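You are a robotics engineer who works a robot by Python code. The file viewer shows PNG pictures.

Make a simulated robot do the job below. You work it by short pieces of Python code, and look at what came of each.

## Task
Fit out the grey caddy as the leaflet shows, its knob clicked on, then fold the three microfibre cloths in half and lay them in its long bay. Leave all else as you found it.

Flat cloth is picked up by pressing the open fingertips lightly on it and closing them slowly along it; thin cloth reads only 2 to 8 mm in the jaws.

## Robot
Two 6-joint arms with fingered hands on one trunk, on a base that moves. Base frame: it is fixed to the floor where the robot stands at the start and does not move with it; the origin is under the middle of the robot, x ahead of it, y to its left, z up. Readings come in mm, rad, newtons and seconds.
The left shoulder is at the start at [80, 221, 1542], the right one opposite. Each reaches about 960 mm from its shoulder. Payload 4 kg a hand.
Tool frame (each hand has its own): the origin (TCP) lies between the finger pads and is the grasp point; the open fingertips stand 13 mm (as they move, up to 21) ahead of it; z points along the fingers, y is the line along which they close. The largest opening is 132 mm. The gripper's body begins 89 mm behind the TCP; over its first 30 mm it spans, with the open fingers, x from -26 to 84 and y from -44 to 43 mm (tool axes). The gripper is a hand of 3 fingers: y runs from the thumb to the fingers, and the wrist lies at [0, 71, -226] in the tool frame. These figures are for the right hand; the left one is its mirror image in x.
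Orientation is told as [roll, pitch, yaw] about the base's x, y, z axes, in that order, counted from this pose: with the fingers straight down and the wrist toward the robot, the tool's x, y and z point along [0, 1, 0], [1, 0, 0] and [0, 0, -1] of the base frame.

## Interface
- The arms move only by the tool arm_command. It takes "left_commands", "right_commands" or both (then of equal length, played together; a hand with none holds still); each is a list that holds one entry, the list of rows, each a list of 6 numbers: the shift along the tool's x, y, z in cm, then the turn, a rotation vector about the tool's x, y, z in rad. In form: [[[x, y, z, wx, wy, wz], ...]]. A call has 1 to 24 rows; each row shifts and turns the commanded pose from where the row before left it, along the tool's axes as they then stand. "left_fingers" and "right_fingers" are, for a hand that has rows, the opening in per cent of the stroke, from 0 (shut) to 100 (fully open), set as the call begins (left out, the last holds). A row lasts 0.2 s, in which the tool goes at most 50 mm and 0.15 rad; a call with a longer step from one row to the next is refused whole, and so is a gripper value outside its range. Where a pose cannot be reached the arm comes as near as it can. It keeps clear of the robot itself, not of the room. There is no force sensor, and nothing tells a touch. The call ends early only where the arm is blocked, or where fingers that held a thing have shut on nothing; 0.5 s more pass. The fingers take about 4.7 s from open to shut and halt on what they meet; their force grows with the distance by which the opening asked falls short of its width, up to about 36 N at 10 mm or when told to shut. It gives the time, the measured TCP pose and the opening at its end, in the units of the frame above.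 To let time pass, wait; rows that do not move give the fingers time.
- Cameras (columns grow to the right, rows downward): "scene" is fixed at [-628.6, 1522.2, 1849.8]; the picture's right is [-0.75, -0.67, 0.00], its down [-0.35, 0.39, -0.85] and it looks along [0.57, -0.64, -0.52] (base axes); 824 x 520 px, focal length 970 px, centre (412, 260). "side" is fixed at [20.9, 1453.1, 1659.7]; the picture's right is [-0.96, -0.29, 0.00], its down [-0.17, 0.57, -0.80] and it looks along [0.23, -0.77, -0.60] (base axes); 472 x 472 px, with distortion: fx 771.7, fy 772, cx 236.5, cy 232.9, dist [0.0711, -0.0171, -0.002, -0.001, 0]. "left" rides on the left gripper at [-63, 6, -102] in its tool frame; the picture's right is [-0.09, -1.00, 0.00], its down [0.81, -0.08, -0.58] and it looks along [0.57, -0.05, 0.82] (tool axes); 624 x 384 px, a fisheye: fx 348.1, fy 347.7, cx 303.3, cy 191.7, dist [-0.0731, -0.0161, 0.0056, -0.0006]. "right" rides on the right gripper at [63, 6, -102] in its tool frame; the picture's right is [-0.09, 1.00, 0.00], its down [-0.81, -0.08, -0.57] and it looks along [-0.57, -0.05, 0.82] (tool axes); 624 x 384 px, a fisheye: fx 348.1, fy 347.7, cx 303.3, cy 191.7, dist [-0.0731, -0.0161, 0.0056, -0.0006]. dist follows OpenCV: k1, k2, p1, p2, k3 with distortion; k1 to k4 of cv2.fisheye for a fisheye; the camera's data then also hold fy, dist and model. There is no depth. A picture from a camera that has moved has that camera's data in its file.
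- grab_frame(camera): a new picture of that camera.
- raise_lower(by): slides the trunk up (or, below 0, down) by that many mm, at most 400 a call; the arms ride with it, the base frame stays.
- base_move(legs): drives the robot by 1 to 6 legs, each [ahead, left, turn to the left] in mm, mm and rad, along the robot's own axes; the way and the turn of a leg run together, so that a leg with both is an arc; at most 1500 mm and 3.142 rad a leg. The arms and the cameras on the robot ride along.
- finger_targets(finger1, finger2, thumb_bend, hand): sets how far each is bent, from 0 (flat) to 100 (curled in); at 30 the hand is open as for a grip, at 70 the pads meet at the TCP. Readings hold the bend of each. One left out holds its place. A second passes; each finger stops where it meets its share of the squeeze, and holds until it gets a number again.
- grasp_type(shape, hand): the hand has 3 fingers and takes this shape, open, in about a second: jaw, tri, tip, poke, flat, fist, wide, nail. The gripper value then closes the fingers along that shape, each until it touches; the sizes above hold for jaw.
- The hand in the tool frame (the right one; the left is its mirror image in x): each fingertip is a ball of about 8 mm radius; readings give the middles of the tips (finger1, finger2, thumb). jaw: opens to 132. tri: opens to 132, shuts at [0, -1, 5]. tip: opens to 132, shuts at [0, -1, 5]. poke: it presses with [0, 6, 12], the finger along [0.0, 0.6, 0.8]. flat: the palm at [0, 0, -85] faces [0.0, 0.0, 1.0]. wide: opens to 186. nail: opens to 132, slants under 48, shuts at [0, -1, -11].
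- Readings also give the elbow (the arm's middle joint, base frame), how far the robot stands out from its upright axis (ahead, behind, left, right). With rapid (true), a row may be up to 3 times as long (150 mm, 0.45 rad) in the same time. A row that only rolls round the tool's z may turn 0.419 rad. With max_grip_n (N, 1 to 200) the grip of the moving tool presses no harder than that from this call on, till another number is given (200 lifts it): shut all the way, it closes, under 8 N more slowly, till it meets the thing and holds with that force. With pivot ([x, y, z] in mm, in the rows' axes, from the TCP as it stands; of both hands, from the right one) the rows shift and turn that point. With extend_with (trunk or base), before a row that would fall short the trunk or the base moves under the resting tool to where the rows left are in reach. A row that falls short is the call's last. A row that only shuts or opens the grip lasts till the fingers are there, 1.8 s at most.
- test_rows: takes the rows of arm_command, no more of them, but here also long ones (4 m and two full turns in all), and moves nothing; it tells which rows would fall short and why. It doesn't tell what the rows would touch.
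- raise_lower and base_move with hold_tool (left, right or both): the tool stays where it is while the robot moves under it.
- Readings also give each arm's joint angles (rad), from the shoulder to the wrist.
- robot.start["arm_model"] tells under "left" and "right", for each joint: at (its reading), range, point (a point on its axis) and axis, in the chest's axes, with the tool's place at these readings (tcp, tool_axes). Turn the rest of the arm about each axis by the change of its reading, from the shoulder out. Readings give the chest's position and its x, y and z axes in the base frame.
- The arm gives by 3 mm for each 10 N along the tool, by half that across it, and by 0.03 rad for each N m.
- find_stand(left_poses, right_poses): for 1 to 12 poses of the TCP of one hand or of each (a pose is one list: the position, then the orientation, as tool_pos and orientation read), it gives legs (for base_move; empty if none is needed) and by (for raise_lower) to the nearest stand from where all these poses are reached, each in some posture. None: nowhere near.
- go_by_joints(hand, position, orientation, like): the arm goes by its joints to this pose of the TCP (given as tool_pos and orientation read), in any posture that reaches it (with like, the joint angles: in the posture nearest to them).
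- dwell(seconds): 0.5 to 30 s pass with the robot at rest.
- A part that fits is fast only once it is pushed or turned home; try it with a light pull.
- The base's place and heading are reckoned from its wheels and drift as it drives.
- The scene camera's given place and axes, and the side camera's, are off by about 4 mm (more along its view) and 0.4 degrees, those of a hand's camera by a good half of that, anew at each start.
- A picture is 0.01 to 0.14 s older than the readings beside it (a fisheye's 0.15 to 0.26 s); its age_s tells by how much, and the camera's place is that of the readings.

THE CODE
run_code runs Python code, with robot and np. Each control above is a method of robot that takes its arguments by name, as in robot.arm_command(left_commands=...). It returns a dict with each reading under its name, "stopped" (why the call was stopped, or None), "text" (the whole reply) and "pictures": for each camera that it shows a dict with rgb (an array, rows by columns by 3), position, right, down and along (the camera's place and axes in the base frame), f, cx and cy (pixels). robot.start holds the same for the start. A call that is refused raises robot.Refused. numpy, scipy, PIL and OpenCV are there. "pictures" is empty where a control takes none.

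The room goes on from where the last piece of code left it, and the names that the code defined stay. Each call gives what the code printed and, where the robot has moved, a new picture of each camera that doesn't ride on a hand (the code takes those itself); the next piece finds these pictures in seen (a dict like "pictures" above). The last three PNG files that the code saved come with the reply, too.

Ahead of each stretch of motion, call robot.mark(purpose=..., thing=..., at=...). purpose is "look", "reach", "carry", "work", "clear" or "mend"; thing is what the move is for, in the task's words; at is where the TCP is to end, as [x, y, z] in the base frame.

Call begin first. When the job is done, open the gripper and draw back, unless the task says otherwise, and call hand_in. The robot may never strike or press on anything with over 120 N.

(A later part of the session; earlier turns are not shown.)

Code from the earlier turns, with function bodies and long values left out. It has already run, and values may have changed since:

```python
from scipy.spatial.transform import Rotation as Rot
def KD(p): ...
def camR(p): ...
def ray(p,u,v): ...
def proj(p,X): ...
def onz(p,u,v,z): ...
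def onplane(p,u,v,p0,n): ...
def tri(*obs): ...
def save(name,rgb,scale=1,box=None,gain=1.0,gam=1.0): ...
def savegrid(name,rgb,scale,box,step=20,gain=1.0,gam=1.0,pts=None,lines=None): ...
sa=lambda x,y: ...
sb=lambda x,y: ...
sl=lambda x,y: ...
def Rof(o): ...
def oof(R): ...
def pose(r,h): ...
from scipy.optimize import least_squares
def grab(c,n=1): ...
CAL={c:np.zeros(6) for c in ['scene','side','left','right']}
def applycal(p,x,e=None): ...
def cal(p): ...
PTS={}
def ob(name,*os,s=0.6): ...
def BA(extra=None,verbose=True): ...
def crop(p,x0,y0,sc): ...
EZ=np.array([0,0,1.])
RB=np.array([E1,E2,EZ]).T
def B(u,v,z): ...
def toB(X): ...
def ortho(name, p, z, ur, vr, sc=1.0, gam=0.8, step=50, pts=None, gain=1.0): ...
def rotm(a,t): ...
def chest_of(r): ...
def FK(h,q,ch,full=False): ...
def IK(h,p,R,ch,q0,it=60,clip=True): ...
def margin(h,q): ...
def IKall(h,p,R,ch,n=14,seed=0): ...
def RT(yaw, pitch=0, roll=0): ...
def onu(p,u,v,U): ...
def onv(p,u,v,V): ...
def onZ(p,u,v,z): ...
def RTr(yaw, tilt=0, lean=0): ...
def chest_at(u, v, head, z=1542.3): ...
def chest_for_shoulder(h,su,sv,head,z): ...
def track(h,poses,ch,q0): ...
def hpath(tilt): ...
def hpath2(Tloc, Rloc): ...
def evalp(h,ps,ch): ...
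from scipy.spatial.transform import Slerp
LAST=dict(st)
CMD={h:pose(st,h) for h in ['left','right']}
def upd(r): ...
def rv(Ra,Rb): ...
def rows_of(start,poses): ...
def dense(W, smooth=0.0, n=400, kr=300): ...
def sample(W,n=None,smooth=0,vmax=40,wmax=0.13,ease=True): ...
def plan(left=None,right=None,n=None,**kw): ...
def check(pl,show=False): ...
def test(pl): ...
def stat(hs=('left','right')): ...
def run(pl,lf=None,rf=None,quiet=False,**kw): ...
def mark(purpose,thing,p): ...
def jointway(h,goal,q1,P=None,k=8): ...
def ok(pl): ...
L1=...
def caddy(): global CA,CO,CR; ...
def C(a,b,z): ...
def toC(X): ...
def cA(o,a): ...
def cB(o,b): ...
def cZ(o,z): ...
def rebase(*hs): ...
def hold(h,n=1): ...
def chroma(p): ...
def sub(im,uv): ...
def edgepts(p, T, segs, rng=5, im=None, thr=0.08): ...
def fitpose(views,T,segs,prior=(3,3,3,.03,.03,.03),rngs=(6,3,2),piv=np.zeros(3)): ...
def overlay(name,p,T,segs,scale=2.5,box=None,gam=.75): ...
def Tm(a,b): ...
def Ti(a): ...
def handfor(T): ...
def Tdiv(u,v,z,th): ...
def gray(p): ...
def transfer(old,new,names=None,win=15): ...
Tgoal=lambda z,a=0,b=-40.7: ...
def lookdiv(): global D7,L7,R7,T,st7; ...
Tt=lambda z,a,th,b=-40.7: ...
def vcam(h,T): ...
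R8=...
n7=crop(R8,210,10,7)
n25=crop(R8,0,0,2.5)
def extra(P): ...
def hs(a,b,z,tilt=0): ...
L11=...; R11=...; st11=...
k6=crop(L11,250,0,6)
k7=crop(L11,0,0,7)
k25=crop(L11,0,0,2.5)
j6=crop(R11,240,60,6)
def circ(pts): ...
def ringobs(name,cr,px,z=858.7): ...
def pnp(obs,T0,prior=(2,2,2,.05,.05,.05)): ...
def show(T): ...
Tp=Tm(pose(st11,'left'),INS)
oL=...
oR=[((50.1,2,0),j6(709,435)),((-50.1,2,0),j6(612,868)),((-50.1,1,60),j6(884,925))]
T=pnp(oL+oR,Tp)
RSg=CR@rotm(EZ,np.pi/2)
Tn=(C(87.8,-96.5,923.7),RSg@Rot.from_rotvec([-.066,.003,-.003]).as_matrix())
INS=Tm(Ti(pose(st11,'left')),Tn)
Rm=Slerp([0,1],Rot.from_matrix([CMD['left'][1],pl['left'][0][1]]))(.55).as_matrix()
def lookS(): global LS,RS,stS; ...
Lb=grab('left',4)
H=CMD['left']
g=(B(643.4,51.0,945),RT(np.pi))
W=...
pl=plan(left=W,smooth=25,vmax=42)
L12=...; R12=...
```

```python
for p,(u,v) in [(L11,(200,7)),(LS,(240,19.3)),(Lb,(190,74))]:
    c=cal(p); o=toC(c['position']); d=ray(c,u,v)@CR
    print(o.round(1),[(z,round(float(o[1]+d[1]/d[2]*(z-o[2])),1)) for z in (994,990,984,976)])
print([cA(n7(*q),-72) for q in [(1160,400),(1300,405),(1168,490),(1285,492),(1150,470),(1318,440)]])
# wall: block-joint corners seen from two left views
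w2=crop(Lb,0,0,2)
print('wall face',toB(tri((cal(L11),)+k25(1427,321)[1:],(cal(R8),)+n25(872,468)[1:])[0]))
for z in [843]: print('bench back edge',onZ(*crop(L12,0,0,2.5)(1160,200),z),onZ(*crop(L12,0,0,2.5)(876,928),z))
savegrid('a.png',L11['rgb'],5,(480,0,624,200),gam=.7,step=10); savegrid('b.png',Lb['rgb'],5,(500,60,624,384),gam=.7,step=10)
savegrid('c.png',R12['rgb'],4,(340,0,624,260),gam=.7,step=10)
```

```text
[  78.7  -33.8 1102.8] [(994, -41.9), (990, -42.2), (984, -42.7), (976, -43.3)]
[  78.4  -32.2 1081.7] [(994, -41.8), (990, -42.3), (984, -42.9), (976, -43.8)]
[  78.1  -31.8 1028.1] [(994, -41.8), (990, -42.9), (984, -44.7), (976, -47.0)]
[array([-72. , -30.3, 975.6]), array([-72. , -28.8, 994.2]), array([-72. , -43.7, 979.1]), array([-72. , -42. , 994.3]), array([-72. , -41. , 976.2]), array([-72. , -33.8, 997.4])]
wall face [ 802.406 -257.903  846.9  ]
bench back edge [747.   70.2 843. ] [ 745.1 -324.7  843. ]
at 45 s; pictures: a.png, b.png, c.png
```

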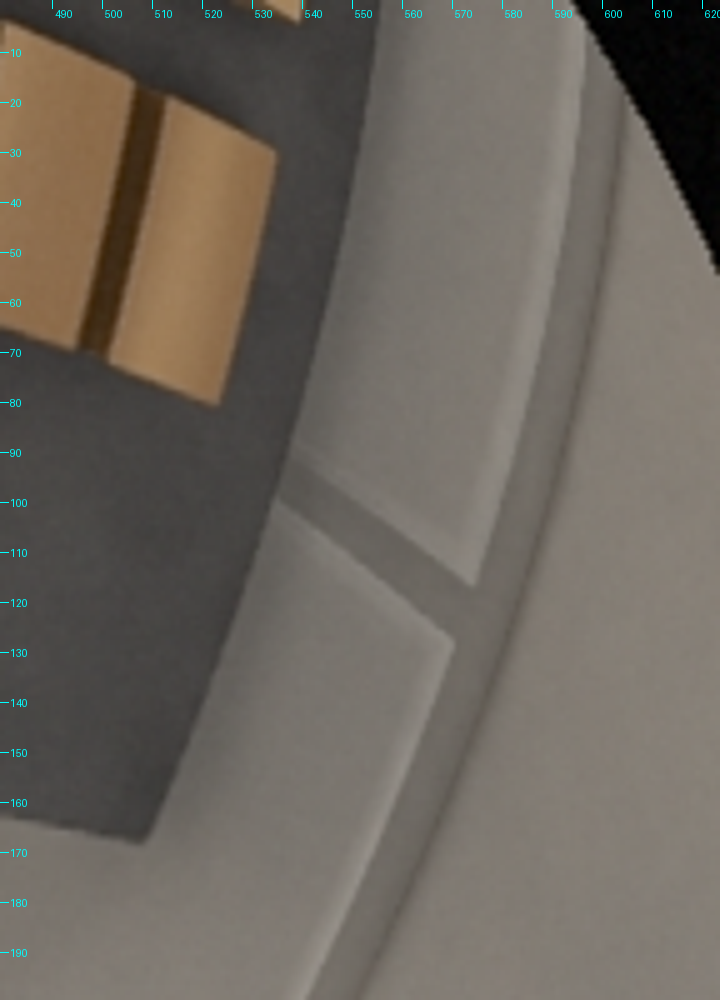

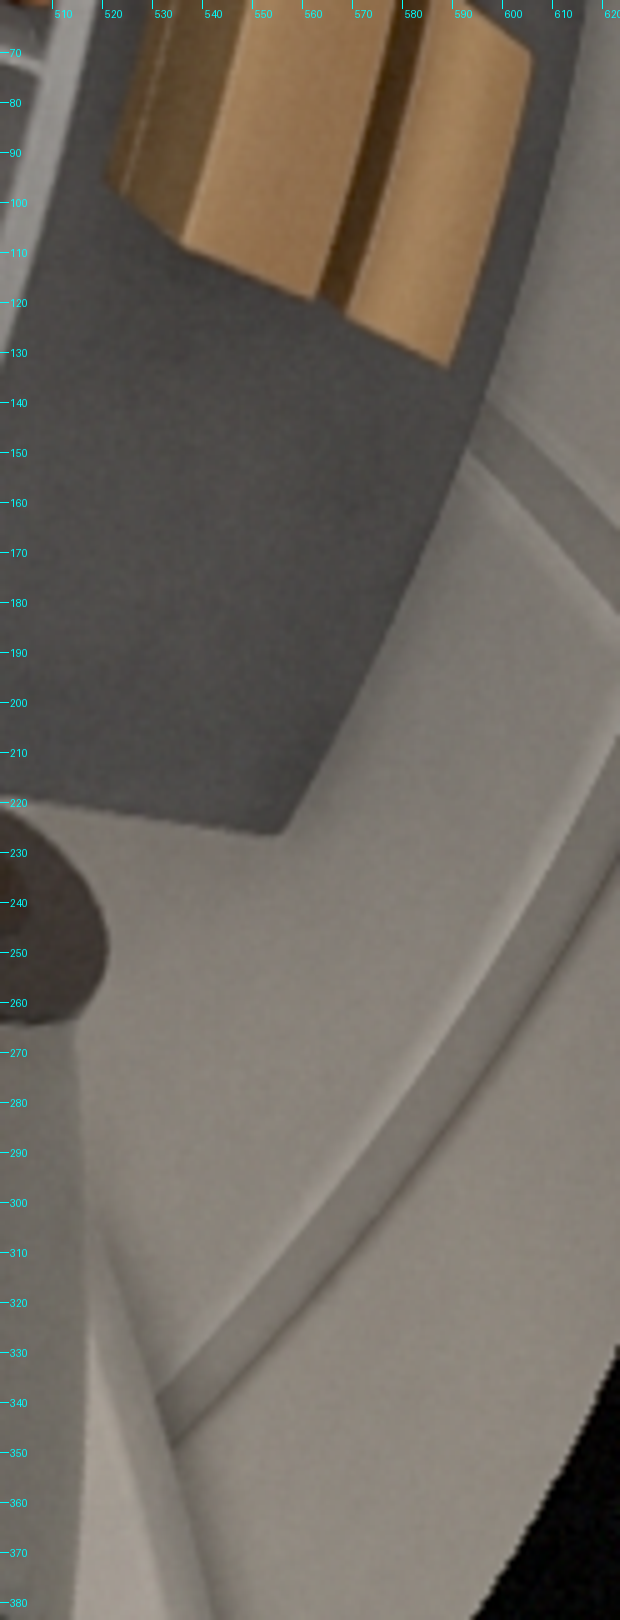

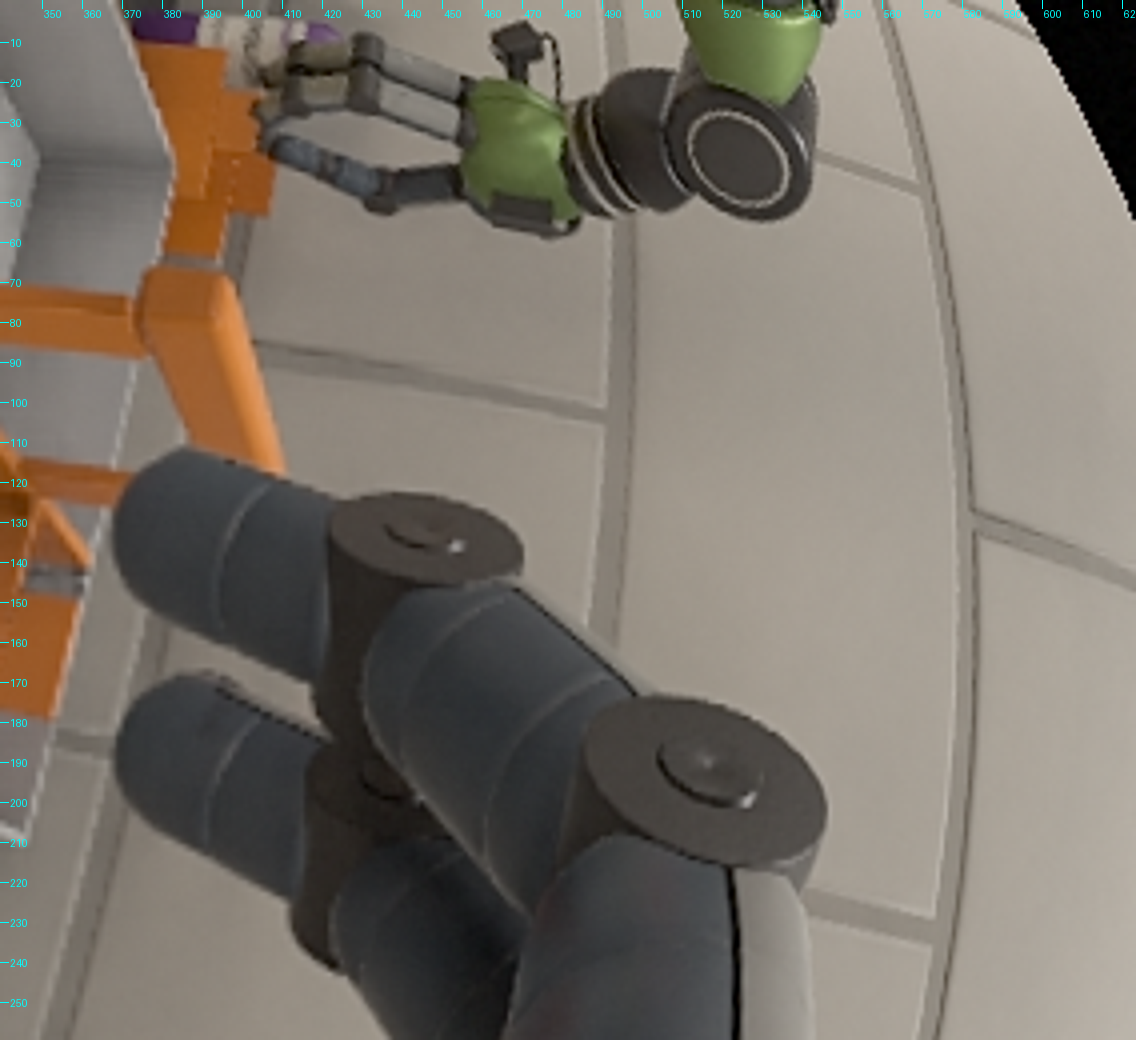

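```python
Ls=[]
for p,u,v in [(L11,591.5,40),(Lb,590,262),(L12,535,36),(L1,566,40)]:
    c=cal(p); o=toB(c['position']); d=toB(ray(c,u,v)); Ls.append((o[0],o[2],d[0],d[2]))
    print([(z,round(float(o[0]+d[0]/d[2]*(z-o[2])),1)) for z in (870,880,890,900,910)])
rebase('left')
g=(B(643.6,50.6,925.5),RT(np.pi))
run(plan(left=[g],vmax=12))
run(hold('left'),lf=0,max_grip_n=20); print(LAST['left_fingertips']); st13=dict(LAST)
TS0=(B(643.9,50.9,848.7),RB@rotm(EZ,np.pi/2)@rotm([1,0,0],0))
INS=Tm(Ti(pose(st13,'left')),TS0)
# expect the same lean in the pinch as before
piv=np.array([0,0,72.]); Rl=rotm([1,0,0],-.06); INS=Tm(INS,(piv-Rl@piv,Rl))
rebase('left'); H=CMD['left']
W=[(H[0]+[0,0,80],H[1]),hs(150,60,940),hs(120,-50,945),hs(90,-108,945),hs(10,-103,940),hs(0,-99,922)]
pl=plan(left=W,smooth=20,vmax=34); check(pl,True)
```

```text
[(870, 782.2), (880, 770.8), (890, 759.4), (900, 748.1), (910, 736.7)]
[(870, 797.9), (880, 780.1), (890, 762.4), (900, 744.6), (910, 726.9)]
[(870, 779.2), (880, 771.2), (890, 763.3), (900, 755.3), (910, 747.3)]
[(870, 781.6), (880, 771.8), (890, 762.0), (900, 752.2), (910, 742.4)]
left at [643.2  50.5 925.7] err [-0.4 -0.1  0.2] rot err [-0.005  0.002 -0.004] open 30.2 q [ 0.02  0.18  1.43 -0.23 -0.94 -2.77]
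t 45.5 chest [2.4, -0.1, 1542.3] stopped None
left at [643.   50.6 925.3] err [-0.6  0.  -0.2] rot err [-0.005  0.003 -0.004] open 2.2 q [ 0.02  0.18  1.43 -0.23 -0.94 -2.77]
t 47.5 chest [2.4, -0.1, 1542.3] stopped None
[[-12.5, 5.9, 3.5], [11.8, 6.3, 4.7], [-0.1, -9.1, 3.4]]
left rows 17 margin 0.19 max dq 0.09 end q [-0.77  0.38  1.35 -0.57 -1.44 -2.03] wrist max u 573
    [643.  51. 944.] [ 0.02  0.18  1.47 -0.22 -0.99 -2.78]
    [643.  51. 977.] [ 0.02  0.18  1.56 -0.21 -1.08 -2.81]
    [ 640.   42. 1006.] [-0.    0.19  1.63 -0.22 -1.17 -2.8 ]
    [ 629.   10. 1008.] [-0.07  0.2   1.63 -0.26 -1.2  -2.73]
    [ 617.  -21. 1010.] [-0.15  0.22  1.62 -0.3  -1.24 -2.65]
    [ 606.  -52. 1013.] [-0.21  0.24  1.6  -0.34 -1.27 -2.58]
    [ 595.  -83. 1015.] [-0.28  0.27  1.57 -0.37 -1.3  -2.51]
    [ 584. -115. 1017.] [-0.34  0.3   1.53 -0.4  -1.33 -2.45]
    [ 577. -147. 1018.] [-0.4   0.34  1.47 -0.43 -1.34 -2.39]
    [ 569. -180. 1020.] [-0.46  0.39  1.41 -0.45 -1.35 -2.33]
    [ 561. -212. 1021.] [-0.51  0.44  1.33 -0.48 -1.35 -2.27]
    [ 549. -243. 1022.] [-0.57  0.49  1.26 -0.5  -1.35 -2.21]
    [ 534. -273. 1022.] [-0.62  0.53  1.18 -0.52 -1.35 -2.15]
    [ 503. -280. 1020.] [-0.67  0.5   1.24 -0.54 -1.39 -2.11]
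    [ 470. -279. 1018.] [-0.72  0.44  1.32 -0.55 -1.44 -2.08]
    [ 448. -277. 1010.] [-0.76  0.4   1.36 -0.56 -1.46 -2.05]
    [ 441. -275.  999.] [-0.77  0.38  1.35 -0.57 -1.44 -2.03]
at 48 s; pictures: scene, side
```

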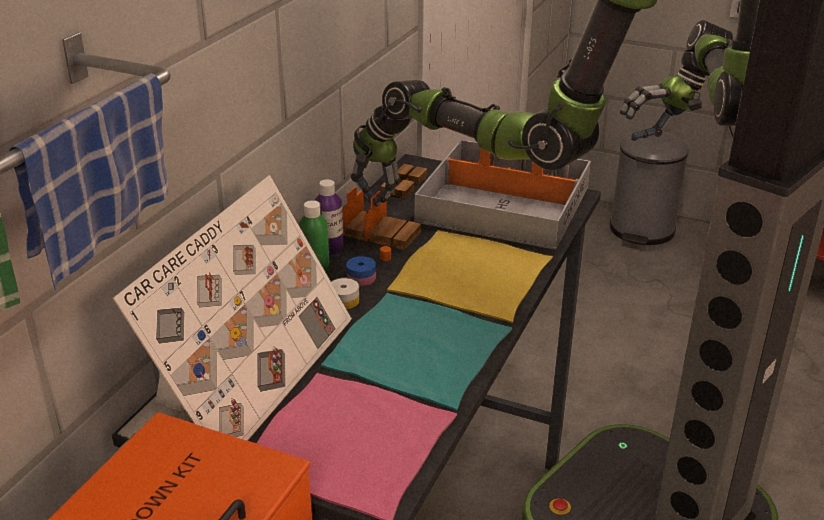

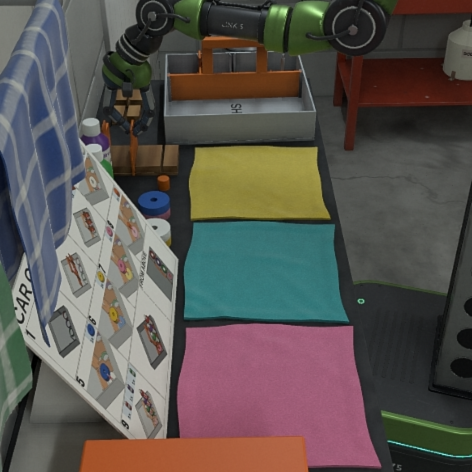

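```python
if ok(pl):
    mark('carry','second short divider',hs(0,-94.5,849)[0]); run(pl)
    lookS()
    savegrid('a.png',LS['rgb'],6,(230,0,430,260),gam=.75,step=10)
```

```text
left at [ 442.1 -276.2  997.4] err [ 1.4 -1.5 -1.2] rot err [ 0.    -0.004  0.001] open 1.5 q [-0.77  0.38  1.36 -0.57 -1.44 -2.03]
t 52.1 chest [2.4, -1.6, 1542.3] stopped None
bottom centre [   1.61 -100.52  920.76] rot (about len, about normal, yaw) [-0.004 -0.     0.001] ends [  1.5 -50.4 920.8] [   1.7 -150.6  920.7]
at 52 s; pictures: scene, side, b.png, a.png
```

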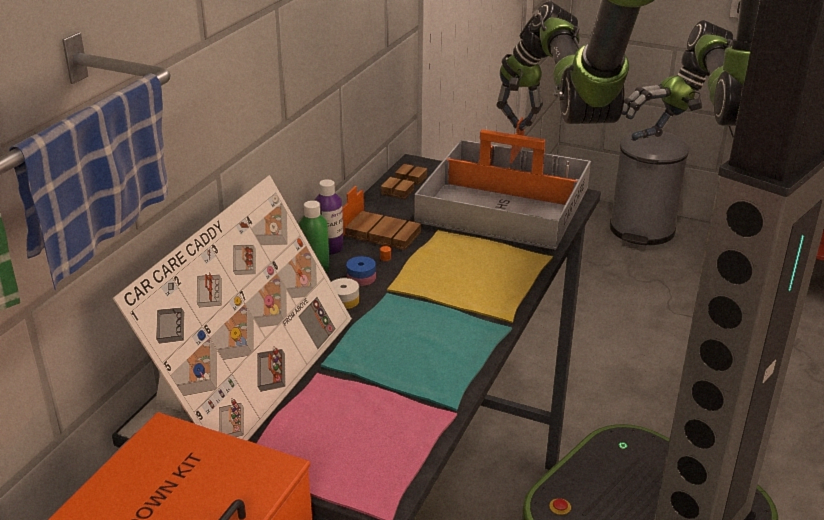

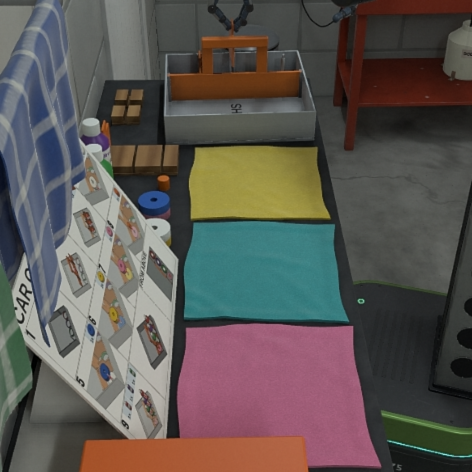

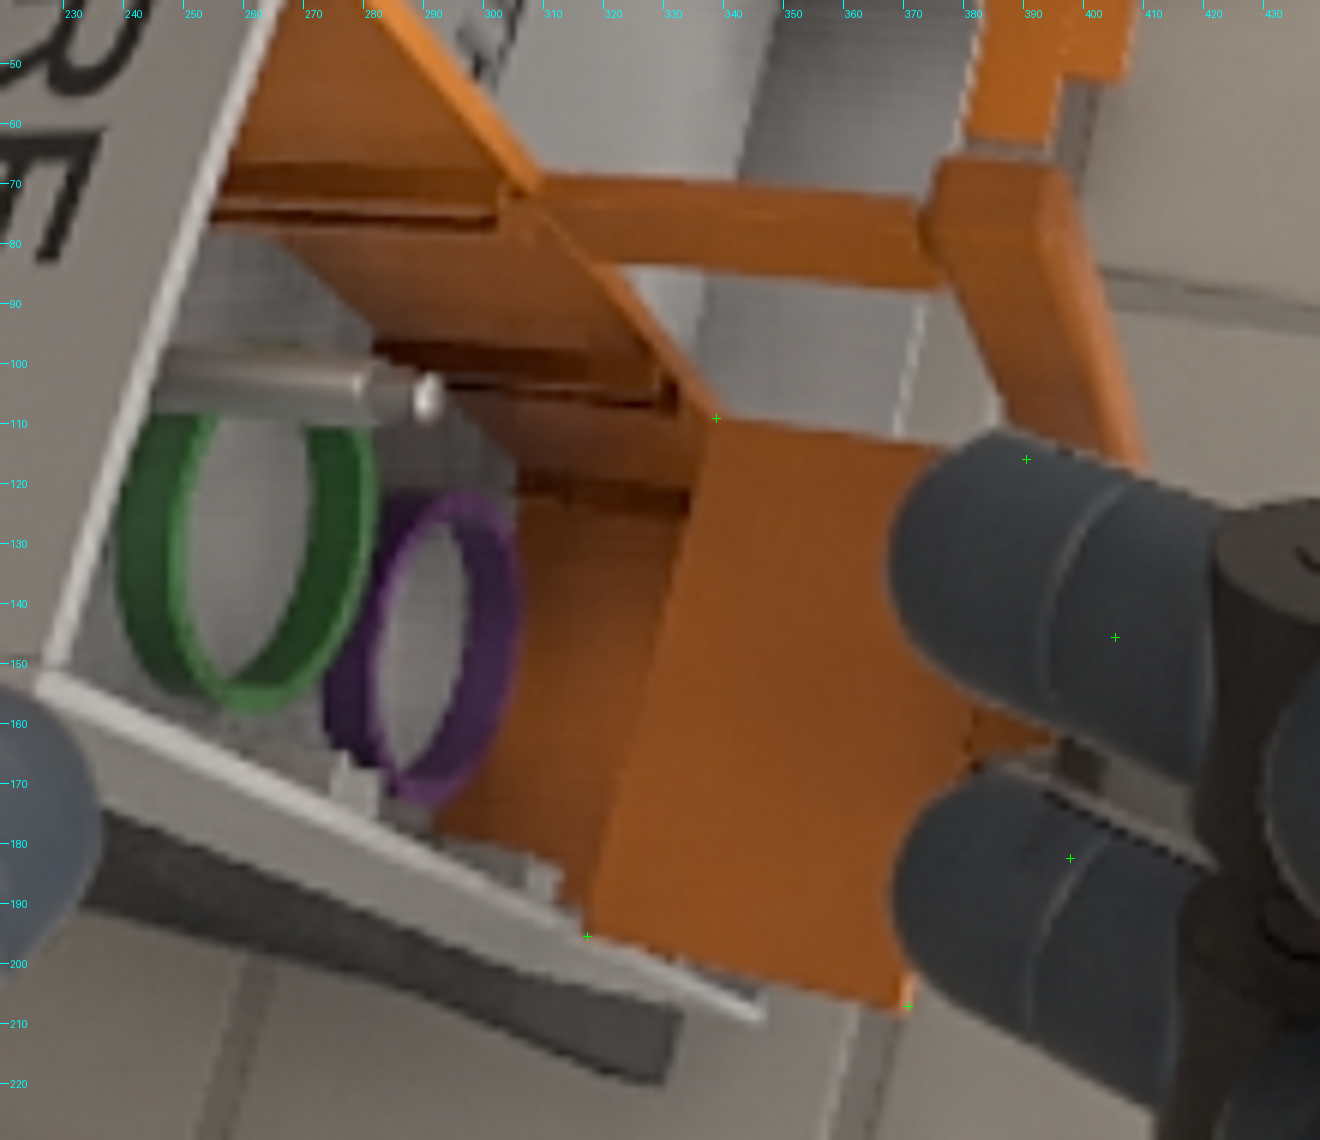

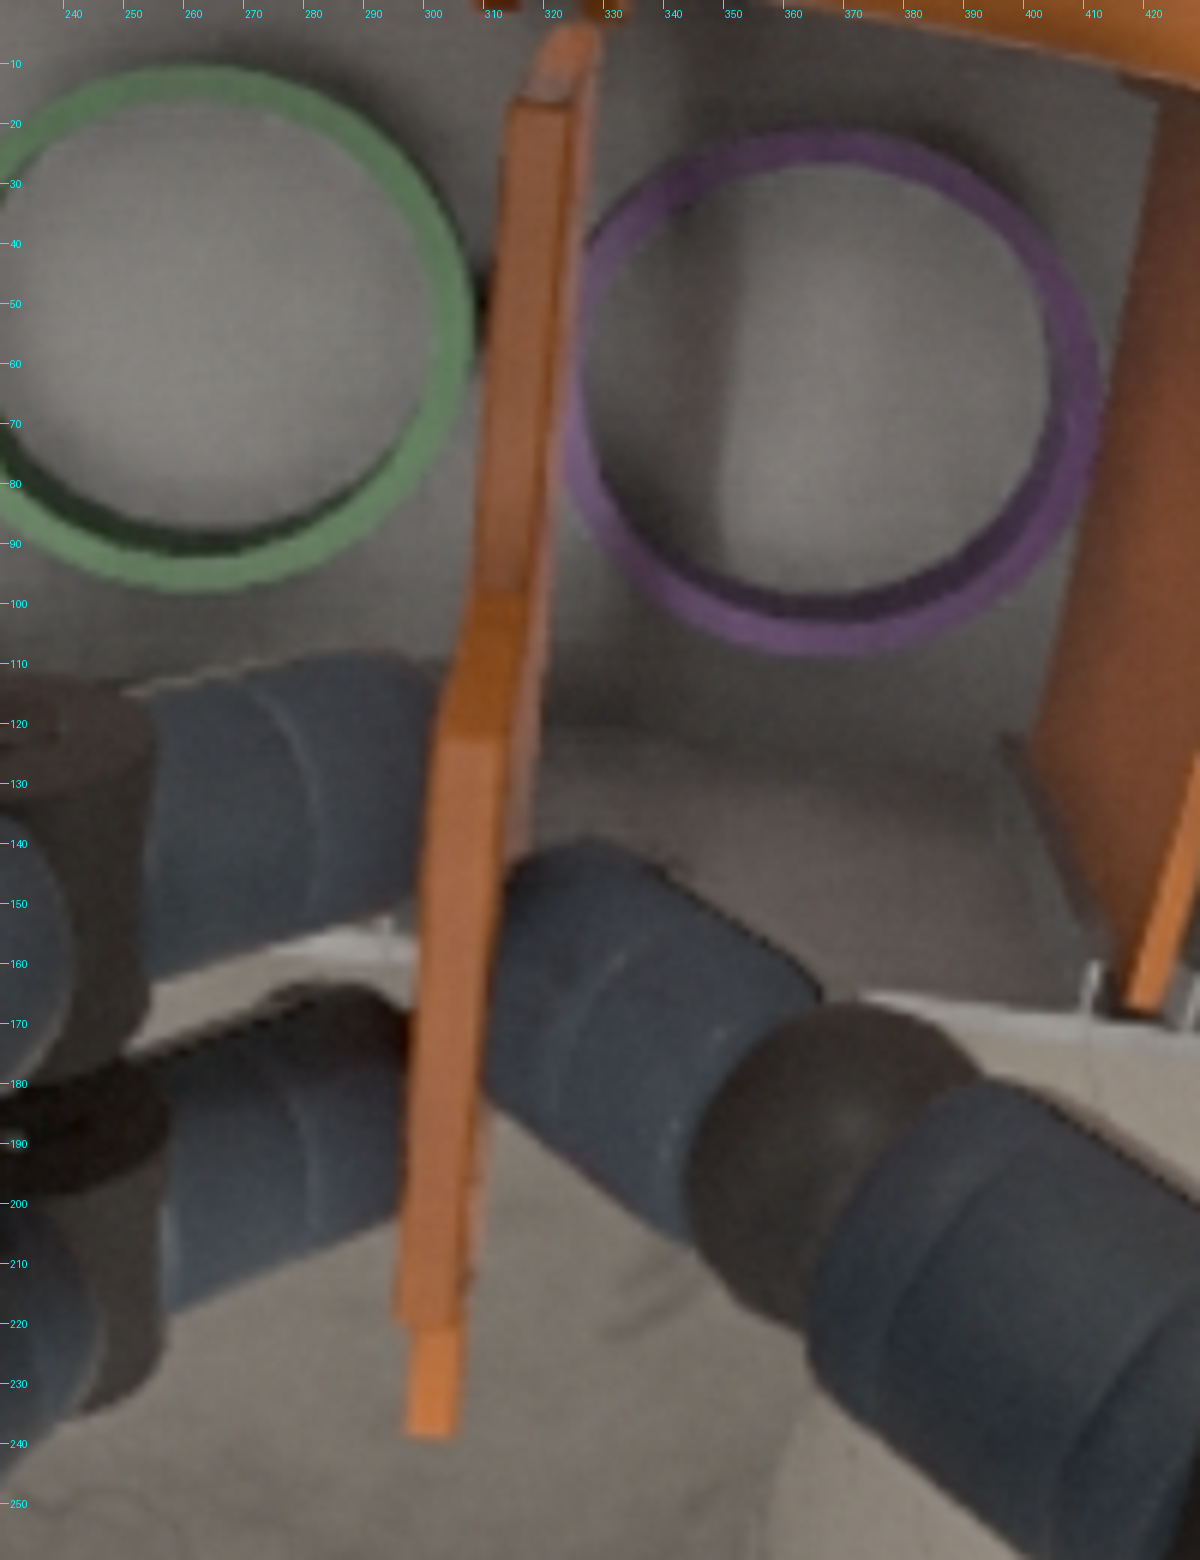

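```python
def regview(p,obs,sg=(.7,.7,.7,.002,.002,.002)):
    def f(e):
        c=applycal(p,CAL[p['cam']],e); r=[]
        for X,o in obs:
            if isinstance(X,tuple) and X[0]=='ring':
                q=onz(c,o[1],o[2],859.0); r.append([(np.linalg.norm((q-PTS[X[1]])[:2])-34.0)/.4])
            elif isinstance(X,tuple) and X[0]=='b':
                q=toC(onz(c,o[1],o[2],X[2])); r.append([(q[1]-X[1])/.3])
            else: r.append((proj(c,X)-[o[1],o[2]])/.5)
        return np.concatenate(r+[e/np.array(sg)])
    s=least_squares(f,np.zeros(6),x_scale=np.array(sg)); p['e']=s.x; print('e',s.x.round(3),'res',s.fun[:-6].round(1))
k6=crop(LS,230,0,6); j6=crop(RS,220,40,6)
regview(LS,[(('ring','gring'),k6(190,63)),(('ring','gring'),k6(476,330)),(('ring','gring'),k6(190,595)),(('ring','pring'),k6(835,127)),(('ring','pring'),k6(1104,400)),(('ring','pring'),k6(825,659)),(('ring','pring'),k6(563,440)),(('b',-146.2,910),k6(960,997)),(('b',-149.8,910),k6(1060,1038)),(('b',-146.2,910),k6(350,930))])
regview(RS,[(PTS['cFL'],j6(757,1016)),(PTS['cFR'],j6(45,684)),(PTS['sptop'],j6(424,398))])
Tp=Tm(pose(stS,'left'),INS)
oL=[((50.1,0,0),k6(581,27)),((50.1,0,60),k6(541,104)),((19.8,0,60),k6(499,594)),((19.8,0,82),k6(470,735)),((-19.8,0,82),k6(429,1328)),((-50.1,0,60),k6(430,1439))]
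oR=[((50.1,2,0),j6(711,415)),((-50.1,2,0),j6(584,935)),((-50.1,2,60),j6(900,1014))]
T=pnp(oL,Tp); show(T); T=pnp(oL+oR,Tp); show(T)
```

```text
e [-0.967  0.416 -0.156 -0.    -0.002  0.002] res [ 0.  -1.7  1.5  0.4 -0.9  0.7 -3.4  0.6  0.9 -0.5]
e [ 0.364 -0.339  0.248  0.     0.     0.   ] res [-0.   0.2  0.9 -0.6 -0.7  0.4]
res px [-0.4  0.5  0.   0.1  0.5 -1.   0.1  0.4 -0.7  0.5  0.3 -0.4]
bottom centre [  3.63 -99.51 921.82] rot (about len, about normal, yaw) [-0.038 -0.019  0.024] ends [  2.4 -49.4 922.8] [   4.8 -149.6  920.9]
res px [-0.6  1.1 -0.1  0.6  0.4 -0.9  0.2  0.2 -0.6 -0.1  0.3 -0.7  1.2  0.1  0.3  0.1  0.1 -0.7]
bottom centre [  3.55 -99.89 921.22] rot (about len, about normal, yaw) [-0.036 -0.017  0.024] ends [  2.3 -49.8 922.1] [   4.8 -150.   920.4]
at 52 s; pictures: none, as the robot has not moved
```

```python
Tn=(C(3.6,-99.6,921.5),RSg@Rot.from_rotvec([-.037,-.018,.024]).as_matrix())
INS=Tm(Ti(pose(stS,'left')),Tn); rebase('left')
def blend(a,b,t): return (a[0]*(1-t)+b[0]*t,Slerp([0,1],Rot.from_matrix([a[1],b[1]]))(t).as_matrix())
pl={'left':[blend(CMD['left'],hs(0,-95.5,917),.55),hs(0,-95.3,917),hs(0,-94.6,914),hs(-.1,-94.6,911),hs(-.1,-94.6,907),hs(-.1,-94.6,902)]}
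run(pl); lookS()
```

```text
left at [ 441.5 -269.9  980.7] err [ 0.6 -0.1  2.7] rot err [ 0.006 -0.002  0.001] open 1.8 q [-0.75  0.36  1.34 -0.52 -1.4  -2.05]
t 53.7 chest [1.7, -1.7, 1542.4] stopped None
bottom centre [  0.61 -94.27 904.73] rot (about len, about normal, yaw) [-0.002 -0.006  0.001] ends [  0.6 -44.2 905. ] [   0.7 -144.4  904.5]
at 54 s; pictures: scene, side, a.png, b.png
```

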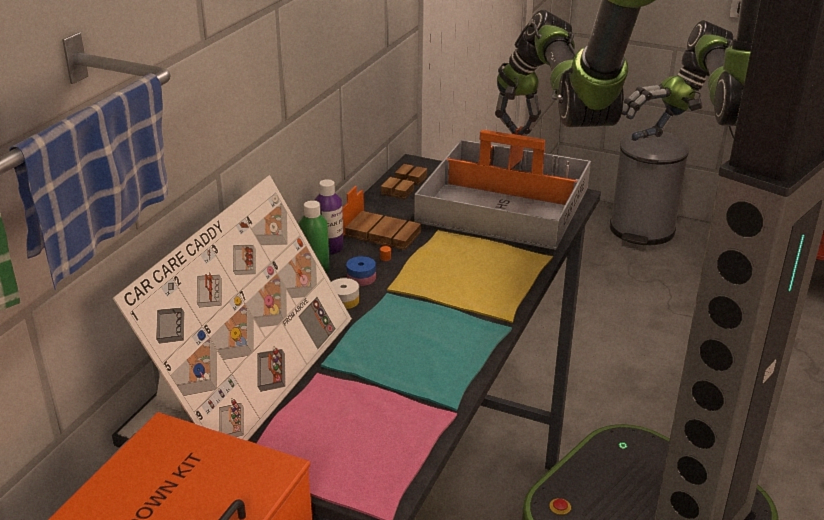

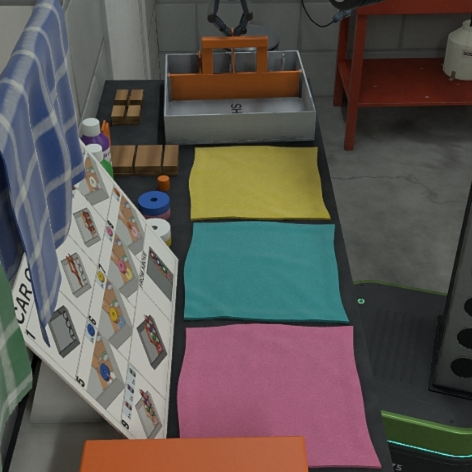

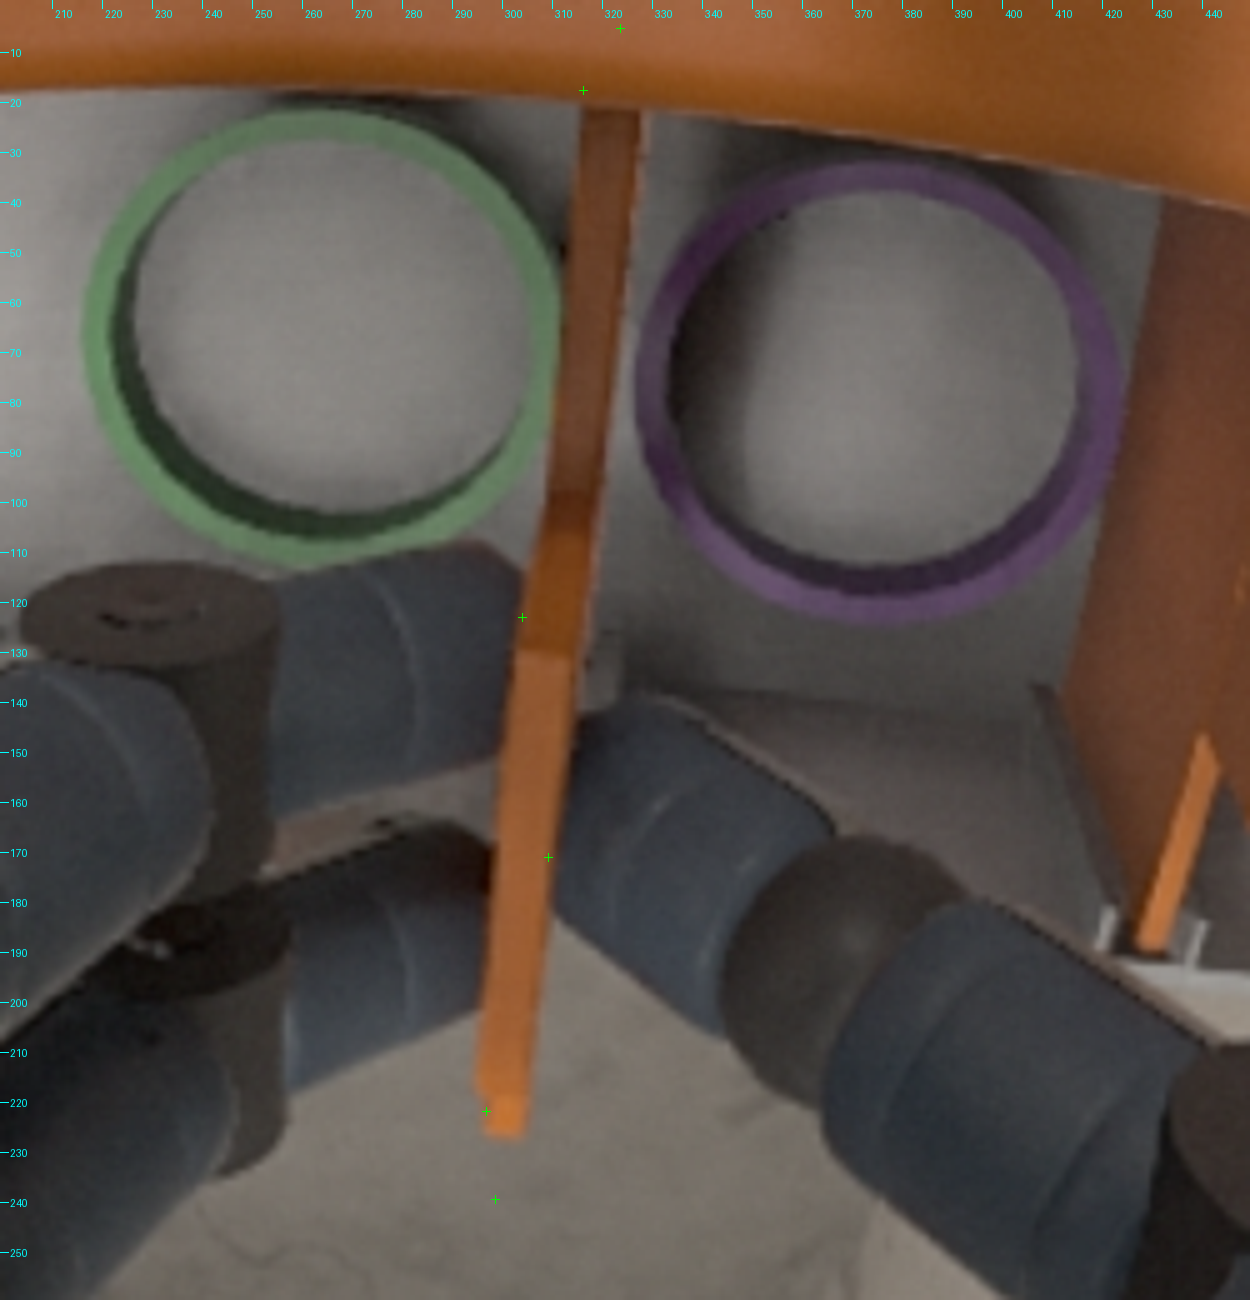

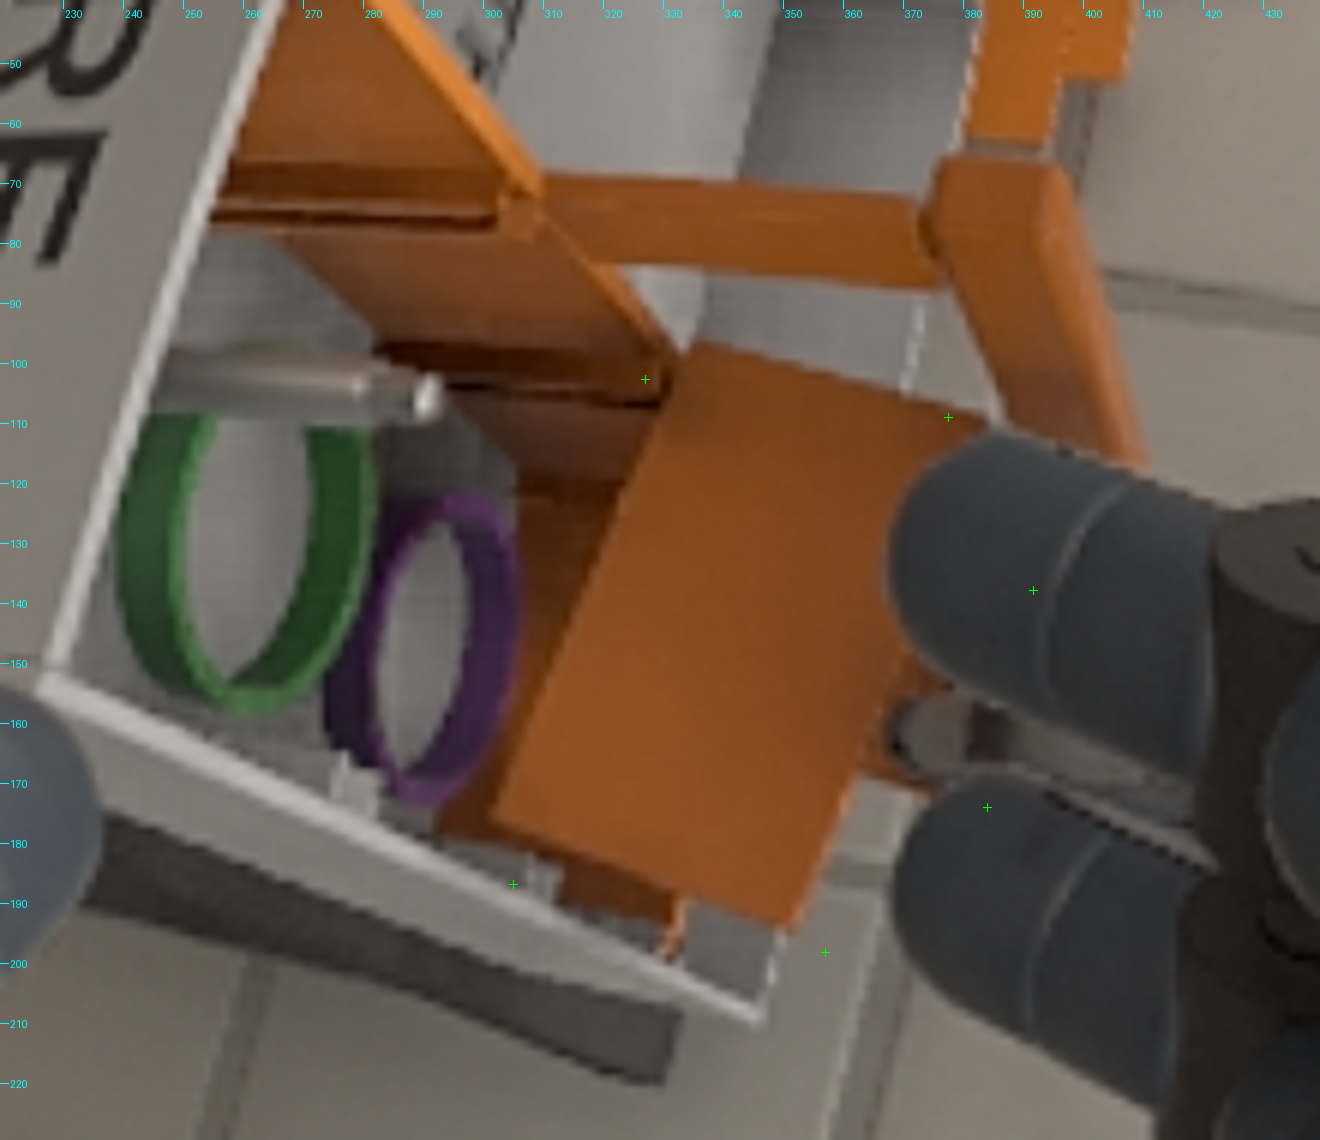

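```python
k5=crop(LS,200,0,5); j6=crop(RS,220,40,6)
regview(LS,[(('ring','gring'),k5(315,108)),(('ring','gring'),k5(80,335)),(('ring','gring'),k5(310,570)),(('ring','pring'),k5(880,159)),(('ring','pring'),k5(1122,400)),(('ring','pring'),k5(875,626)),(('ring','pring'),k5(634,385)),(('b',-146.2,910),k5(1150,962)),(('b',-149.8,910),k5(1230,1002))])
regview(RS,[(PTS['cFL'],j6(757,1016)),(PTS['cFR'],j6(45,684)),(PTS['sptop'],j6(424,398))])
Tp=Tm(pose(stS,'left'),INS)
oL=[((19.8,0,60),k5(572,492)),((19.8,0,82),k5(544,651)),((-19.8,0,82),k5(501,1097)),((-50.1,0,60),k5(504,1137))]
oR=[((50.1,2,0),j6(690,340)),((-50.1,2,0),j6(490,818)),((-50.1,2,60),j6(792,931)),((-19.8,2,60),j6(858,771))]
T=pnp(oL+oR,Tp,prior=(10,3,5,.05,.2,.05)); show(T)
savegrid('a.png',RS['rgb'],12,(285,55,385,135),gam=.7,step=5,lines=[proj(cal(RS),np.linspace(C(-100,b,908.5),C(60,b,908.5),20)) for b in (-42.6,-36.6)])
savegrid('b.png',RS['rgb'],12,(285,55,385,135),gam=.7,step=5)
print([cZ(j6(*q),908.5) for q in [(380,0),(420,0),(505,180),(545,180)]])
```

```text
e [-0.346 -0.059 -0.253  0.    -0.001 -0.   ] res [-0.4  0.3  0.2  0.2 -1.2 -0.5 -1.9  1.6 -1.8]
e [ 0.5   -0.247  0.345  0.     0.001  0.   ] res [-0.2  0.1  1.1 -0.6 -0.7  0.5]
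res px [ 0.  -1.2  0.1  0.7 -0.1  0.4  0.   0.3 -0.1 -0.2  0.4  0.7 -0.3 -0.1 -0.8 -0.6]
bottom centre [  1.01 -84.31 905.88] rot (about len, about normal, yaw) [ 0.005 -0.135 -0.021] ends [  2.  -34.7 912.6] [  -0.  -133.9  899.1]
[array([-127. ,  -38.3,  908.5]), array([-117.2,  -32.1,  908.5]), array([-77.9, -42.3, 908.5]), array([-65.1, -35.3, 908.5])]
at 54 s; pictures: a.png, b.png
```

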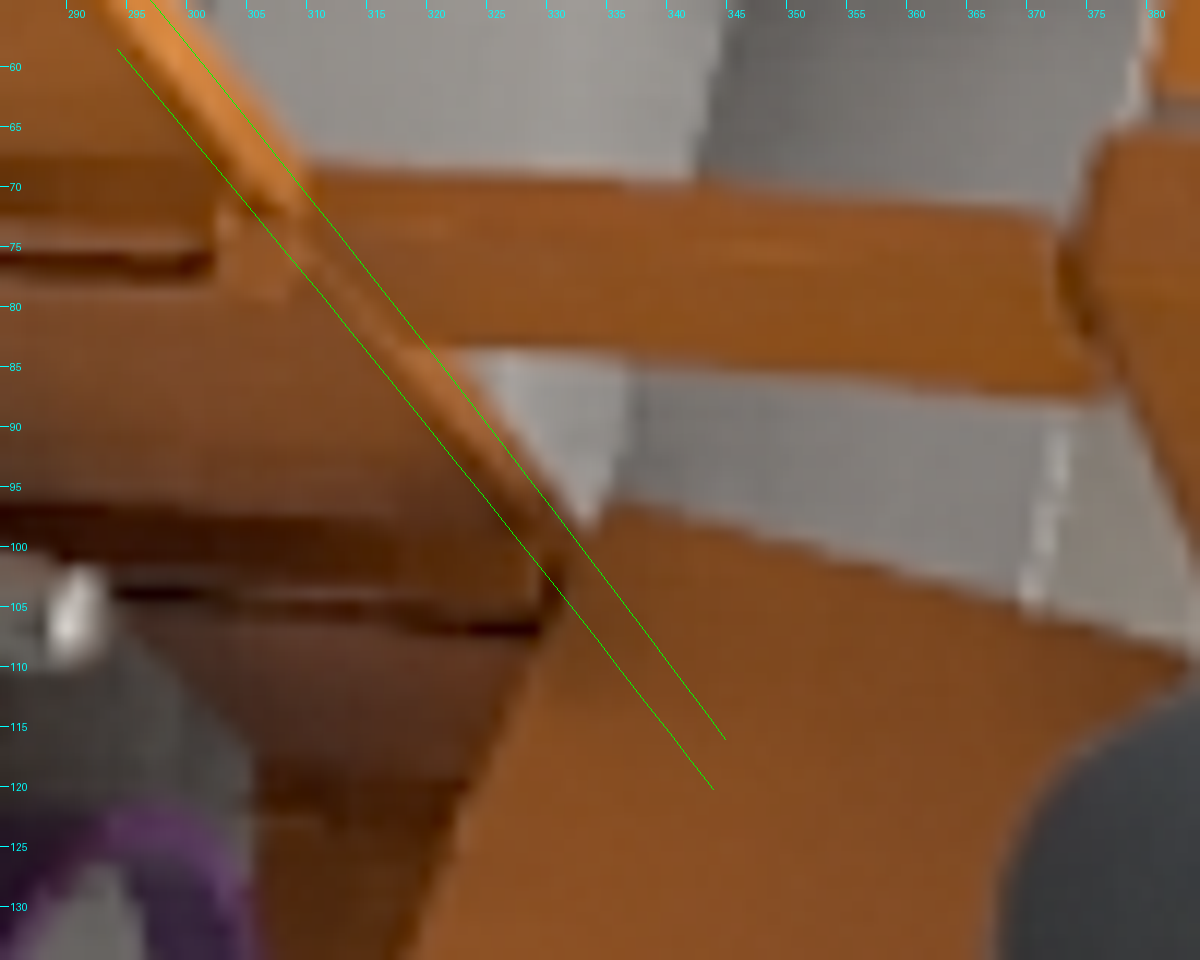

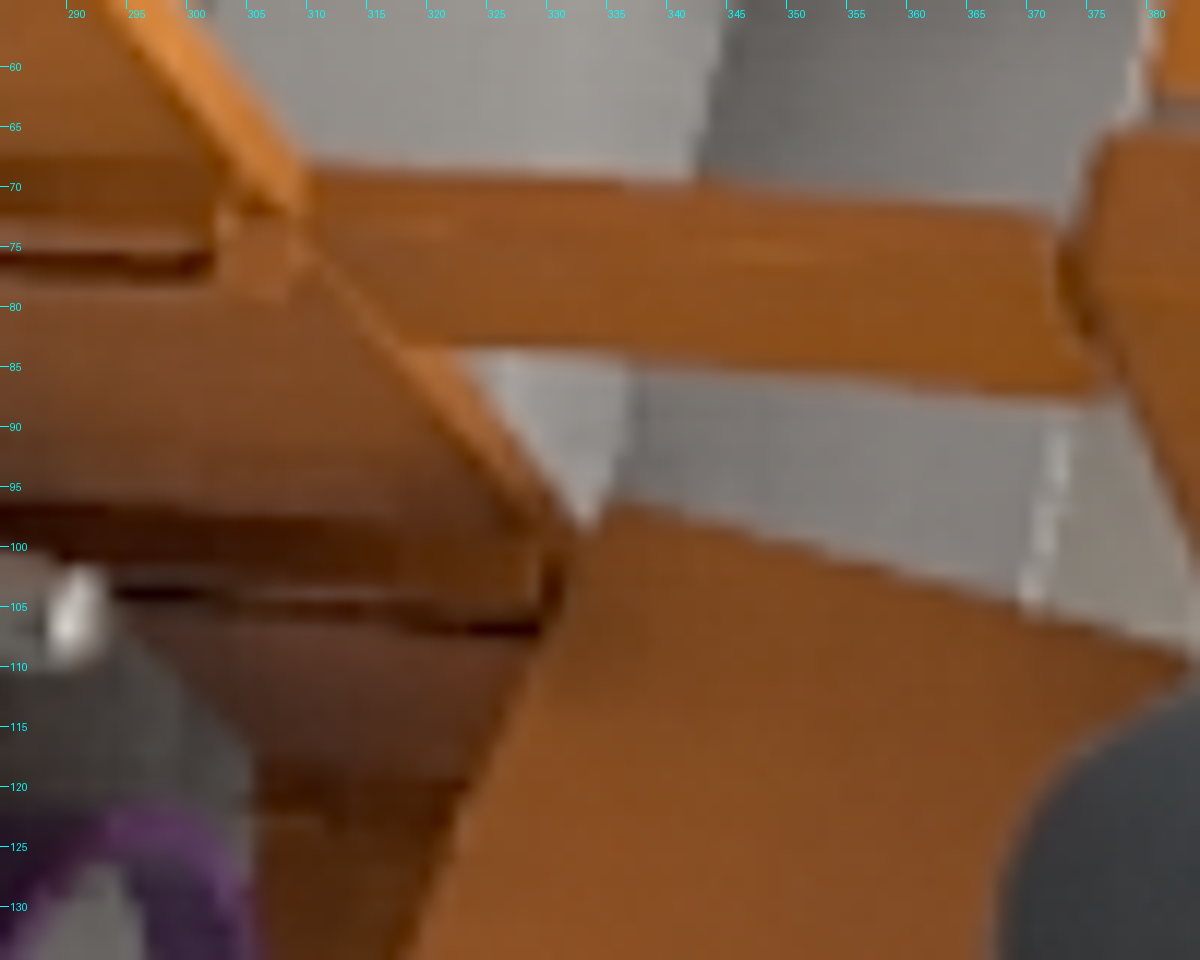

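```python
INS=Tm(Ti(pose(stS,'left')),T)
mark('mend','second short divider',hs(0,-95.4,911.5,-.05)[0])
# the commanded pose lies 2.7 mm under the measured one; rows go on from the commanded pose
pl={'left':[hs(.8,-84.6,909,-.135),hs(.5,-86,912.5,-.125),hs(0,-91,912.5,-.085),hs(0,-95.2,912,-.05)]}
run(pl); lookS()
```

```text
left at [ 440.9 -271.8  987.8] err [0.5 2.6 0.4] rot err [ 0.005 -0.002  0.006] open 1.5 q [-0.74  0.32  1.42 -0.5  -1.38 -2.01]
t 55.1 chest [1.9, -0.7, 1542.3] stopped None
bottom centre [  0.7  -92.17 912.41] rot (about len, about normal, yaw) [-0.002 -0.055  0.006] ends [  0.4 -42.1 915.2] [   1.  -142.2  909.6]
at 55 s; pictures: scene, side, a.png, b.png
```

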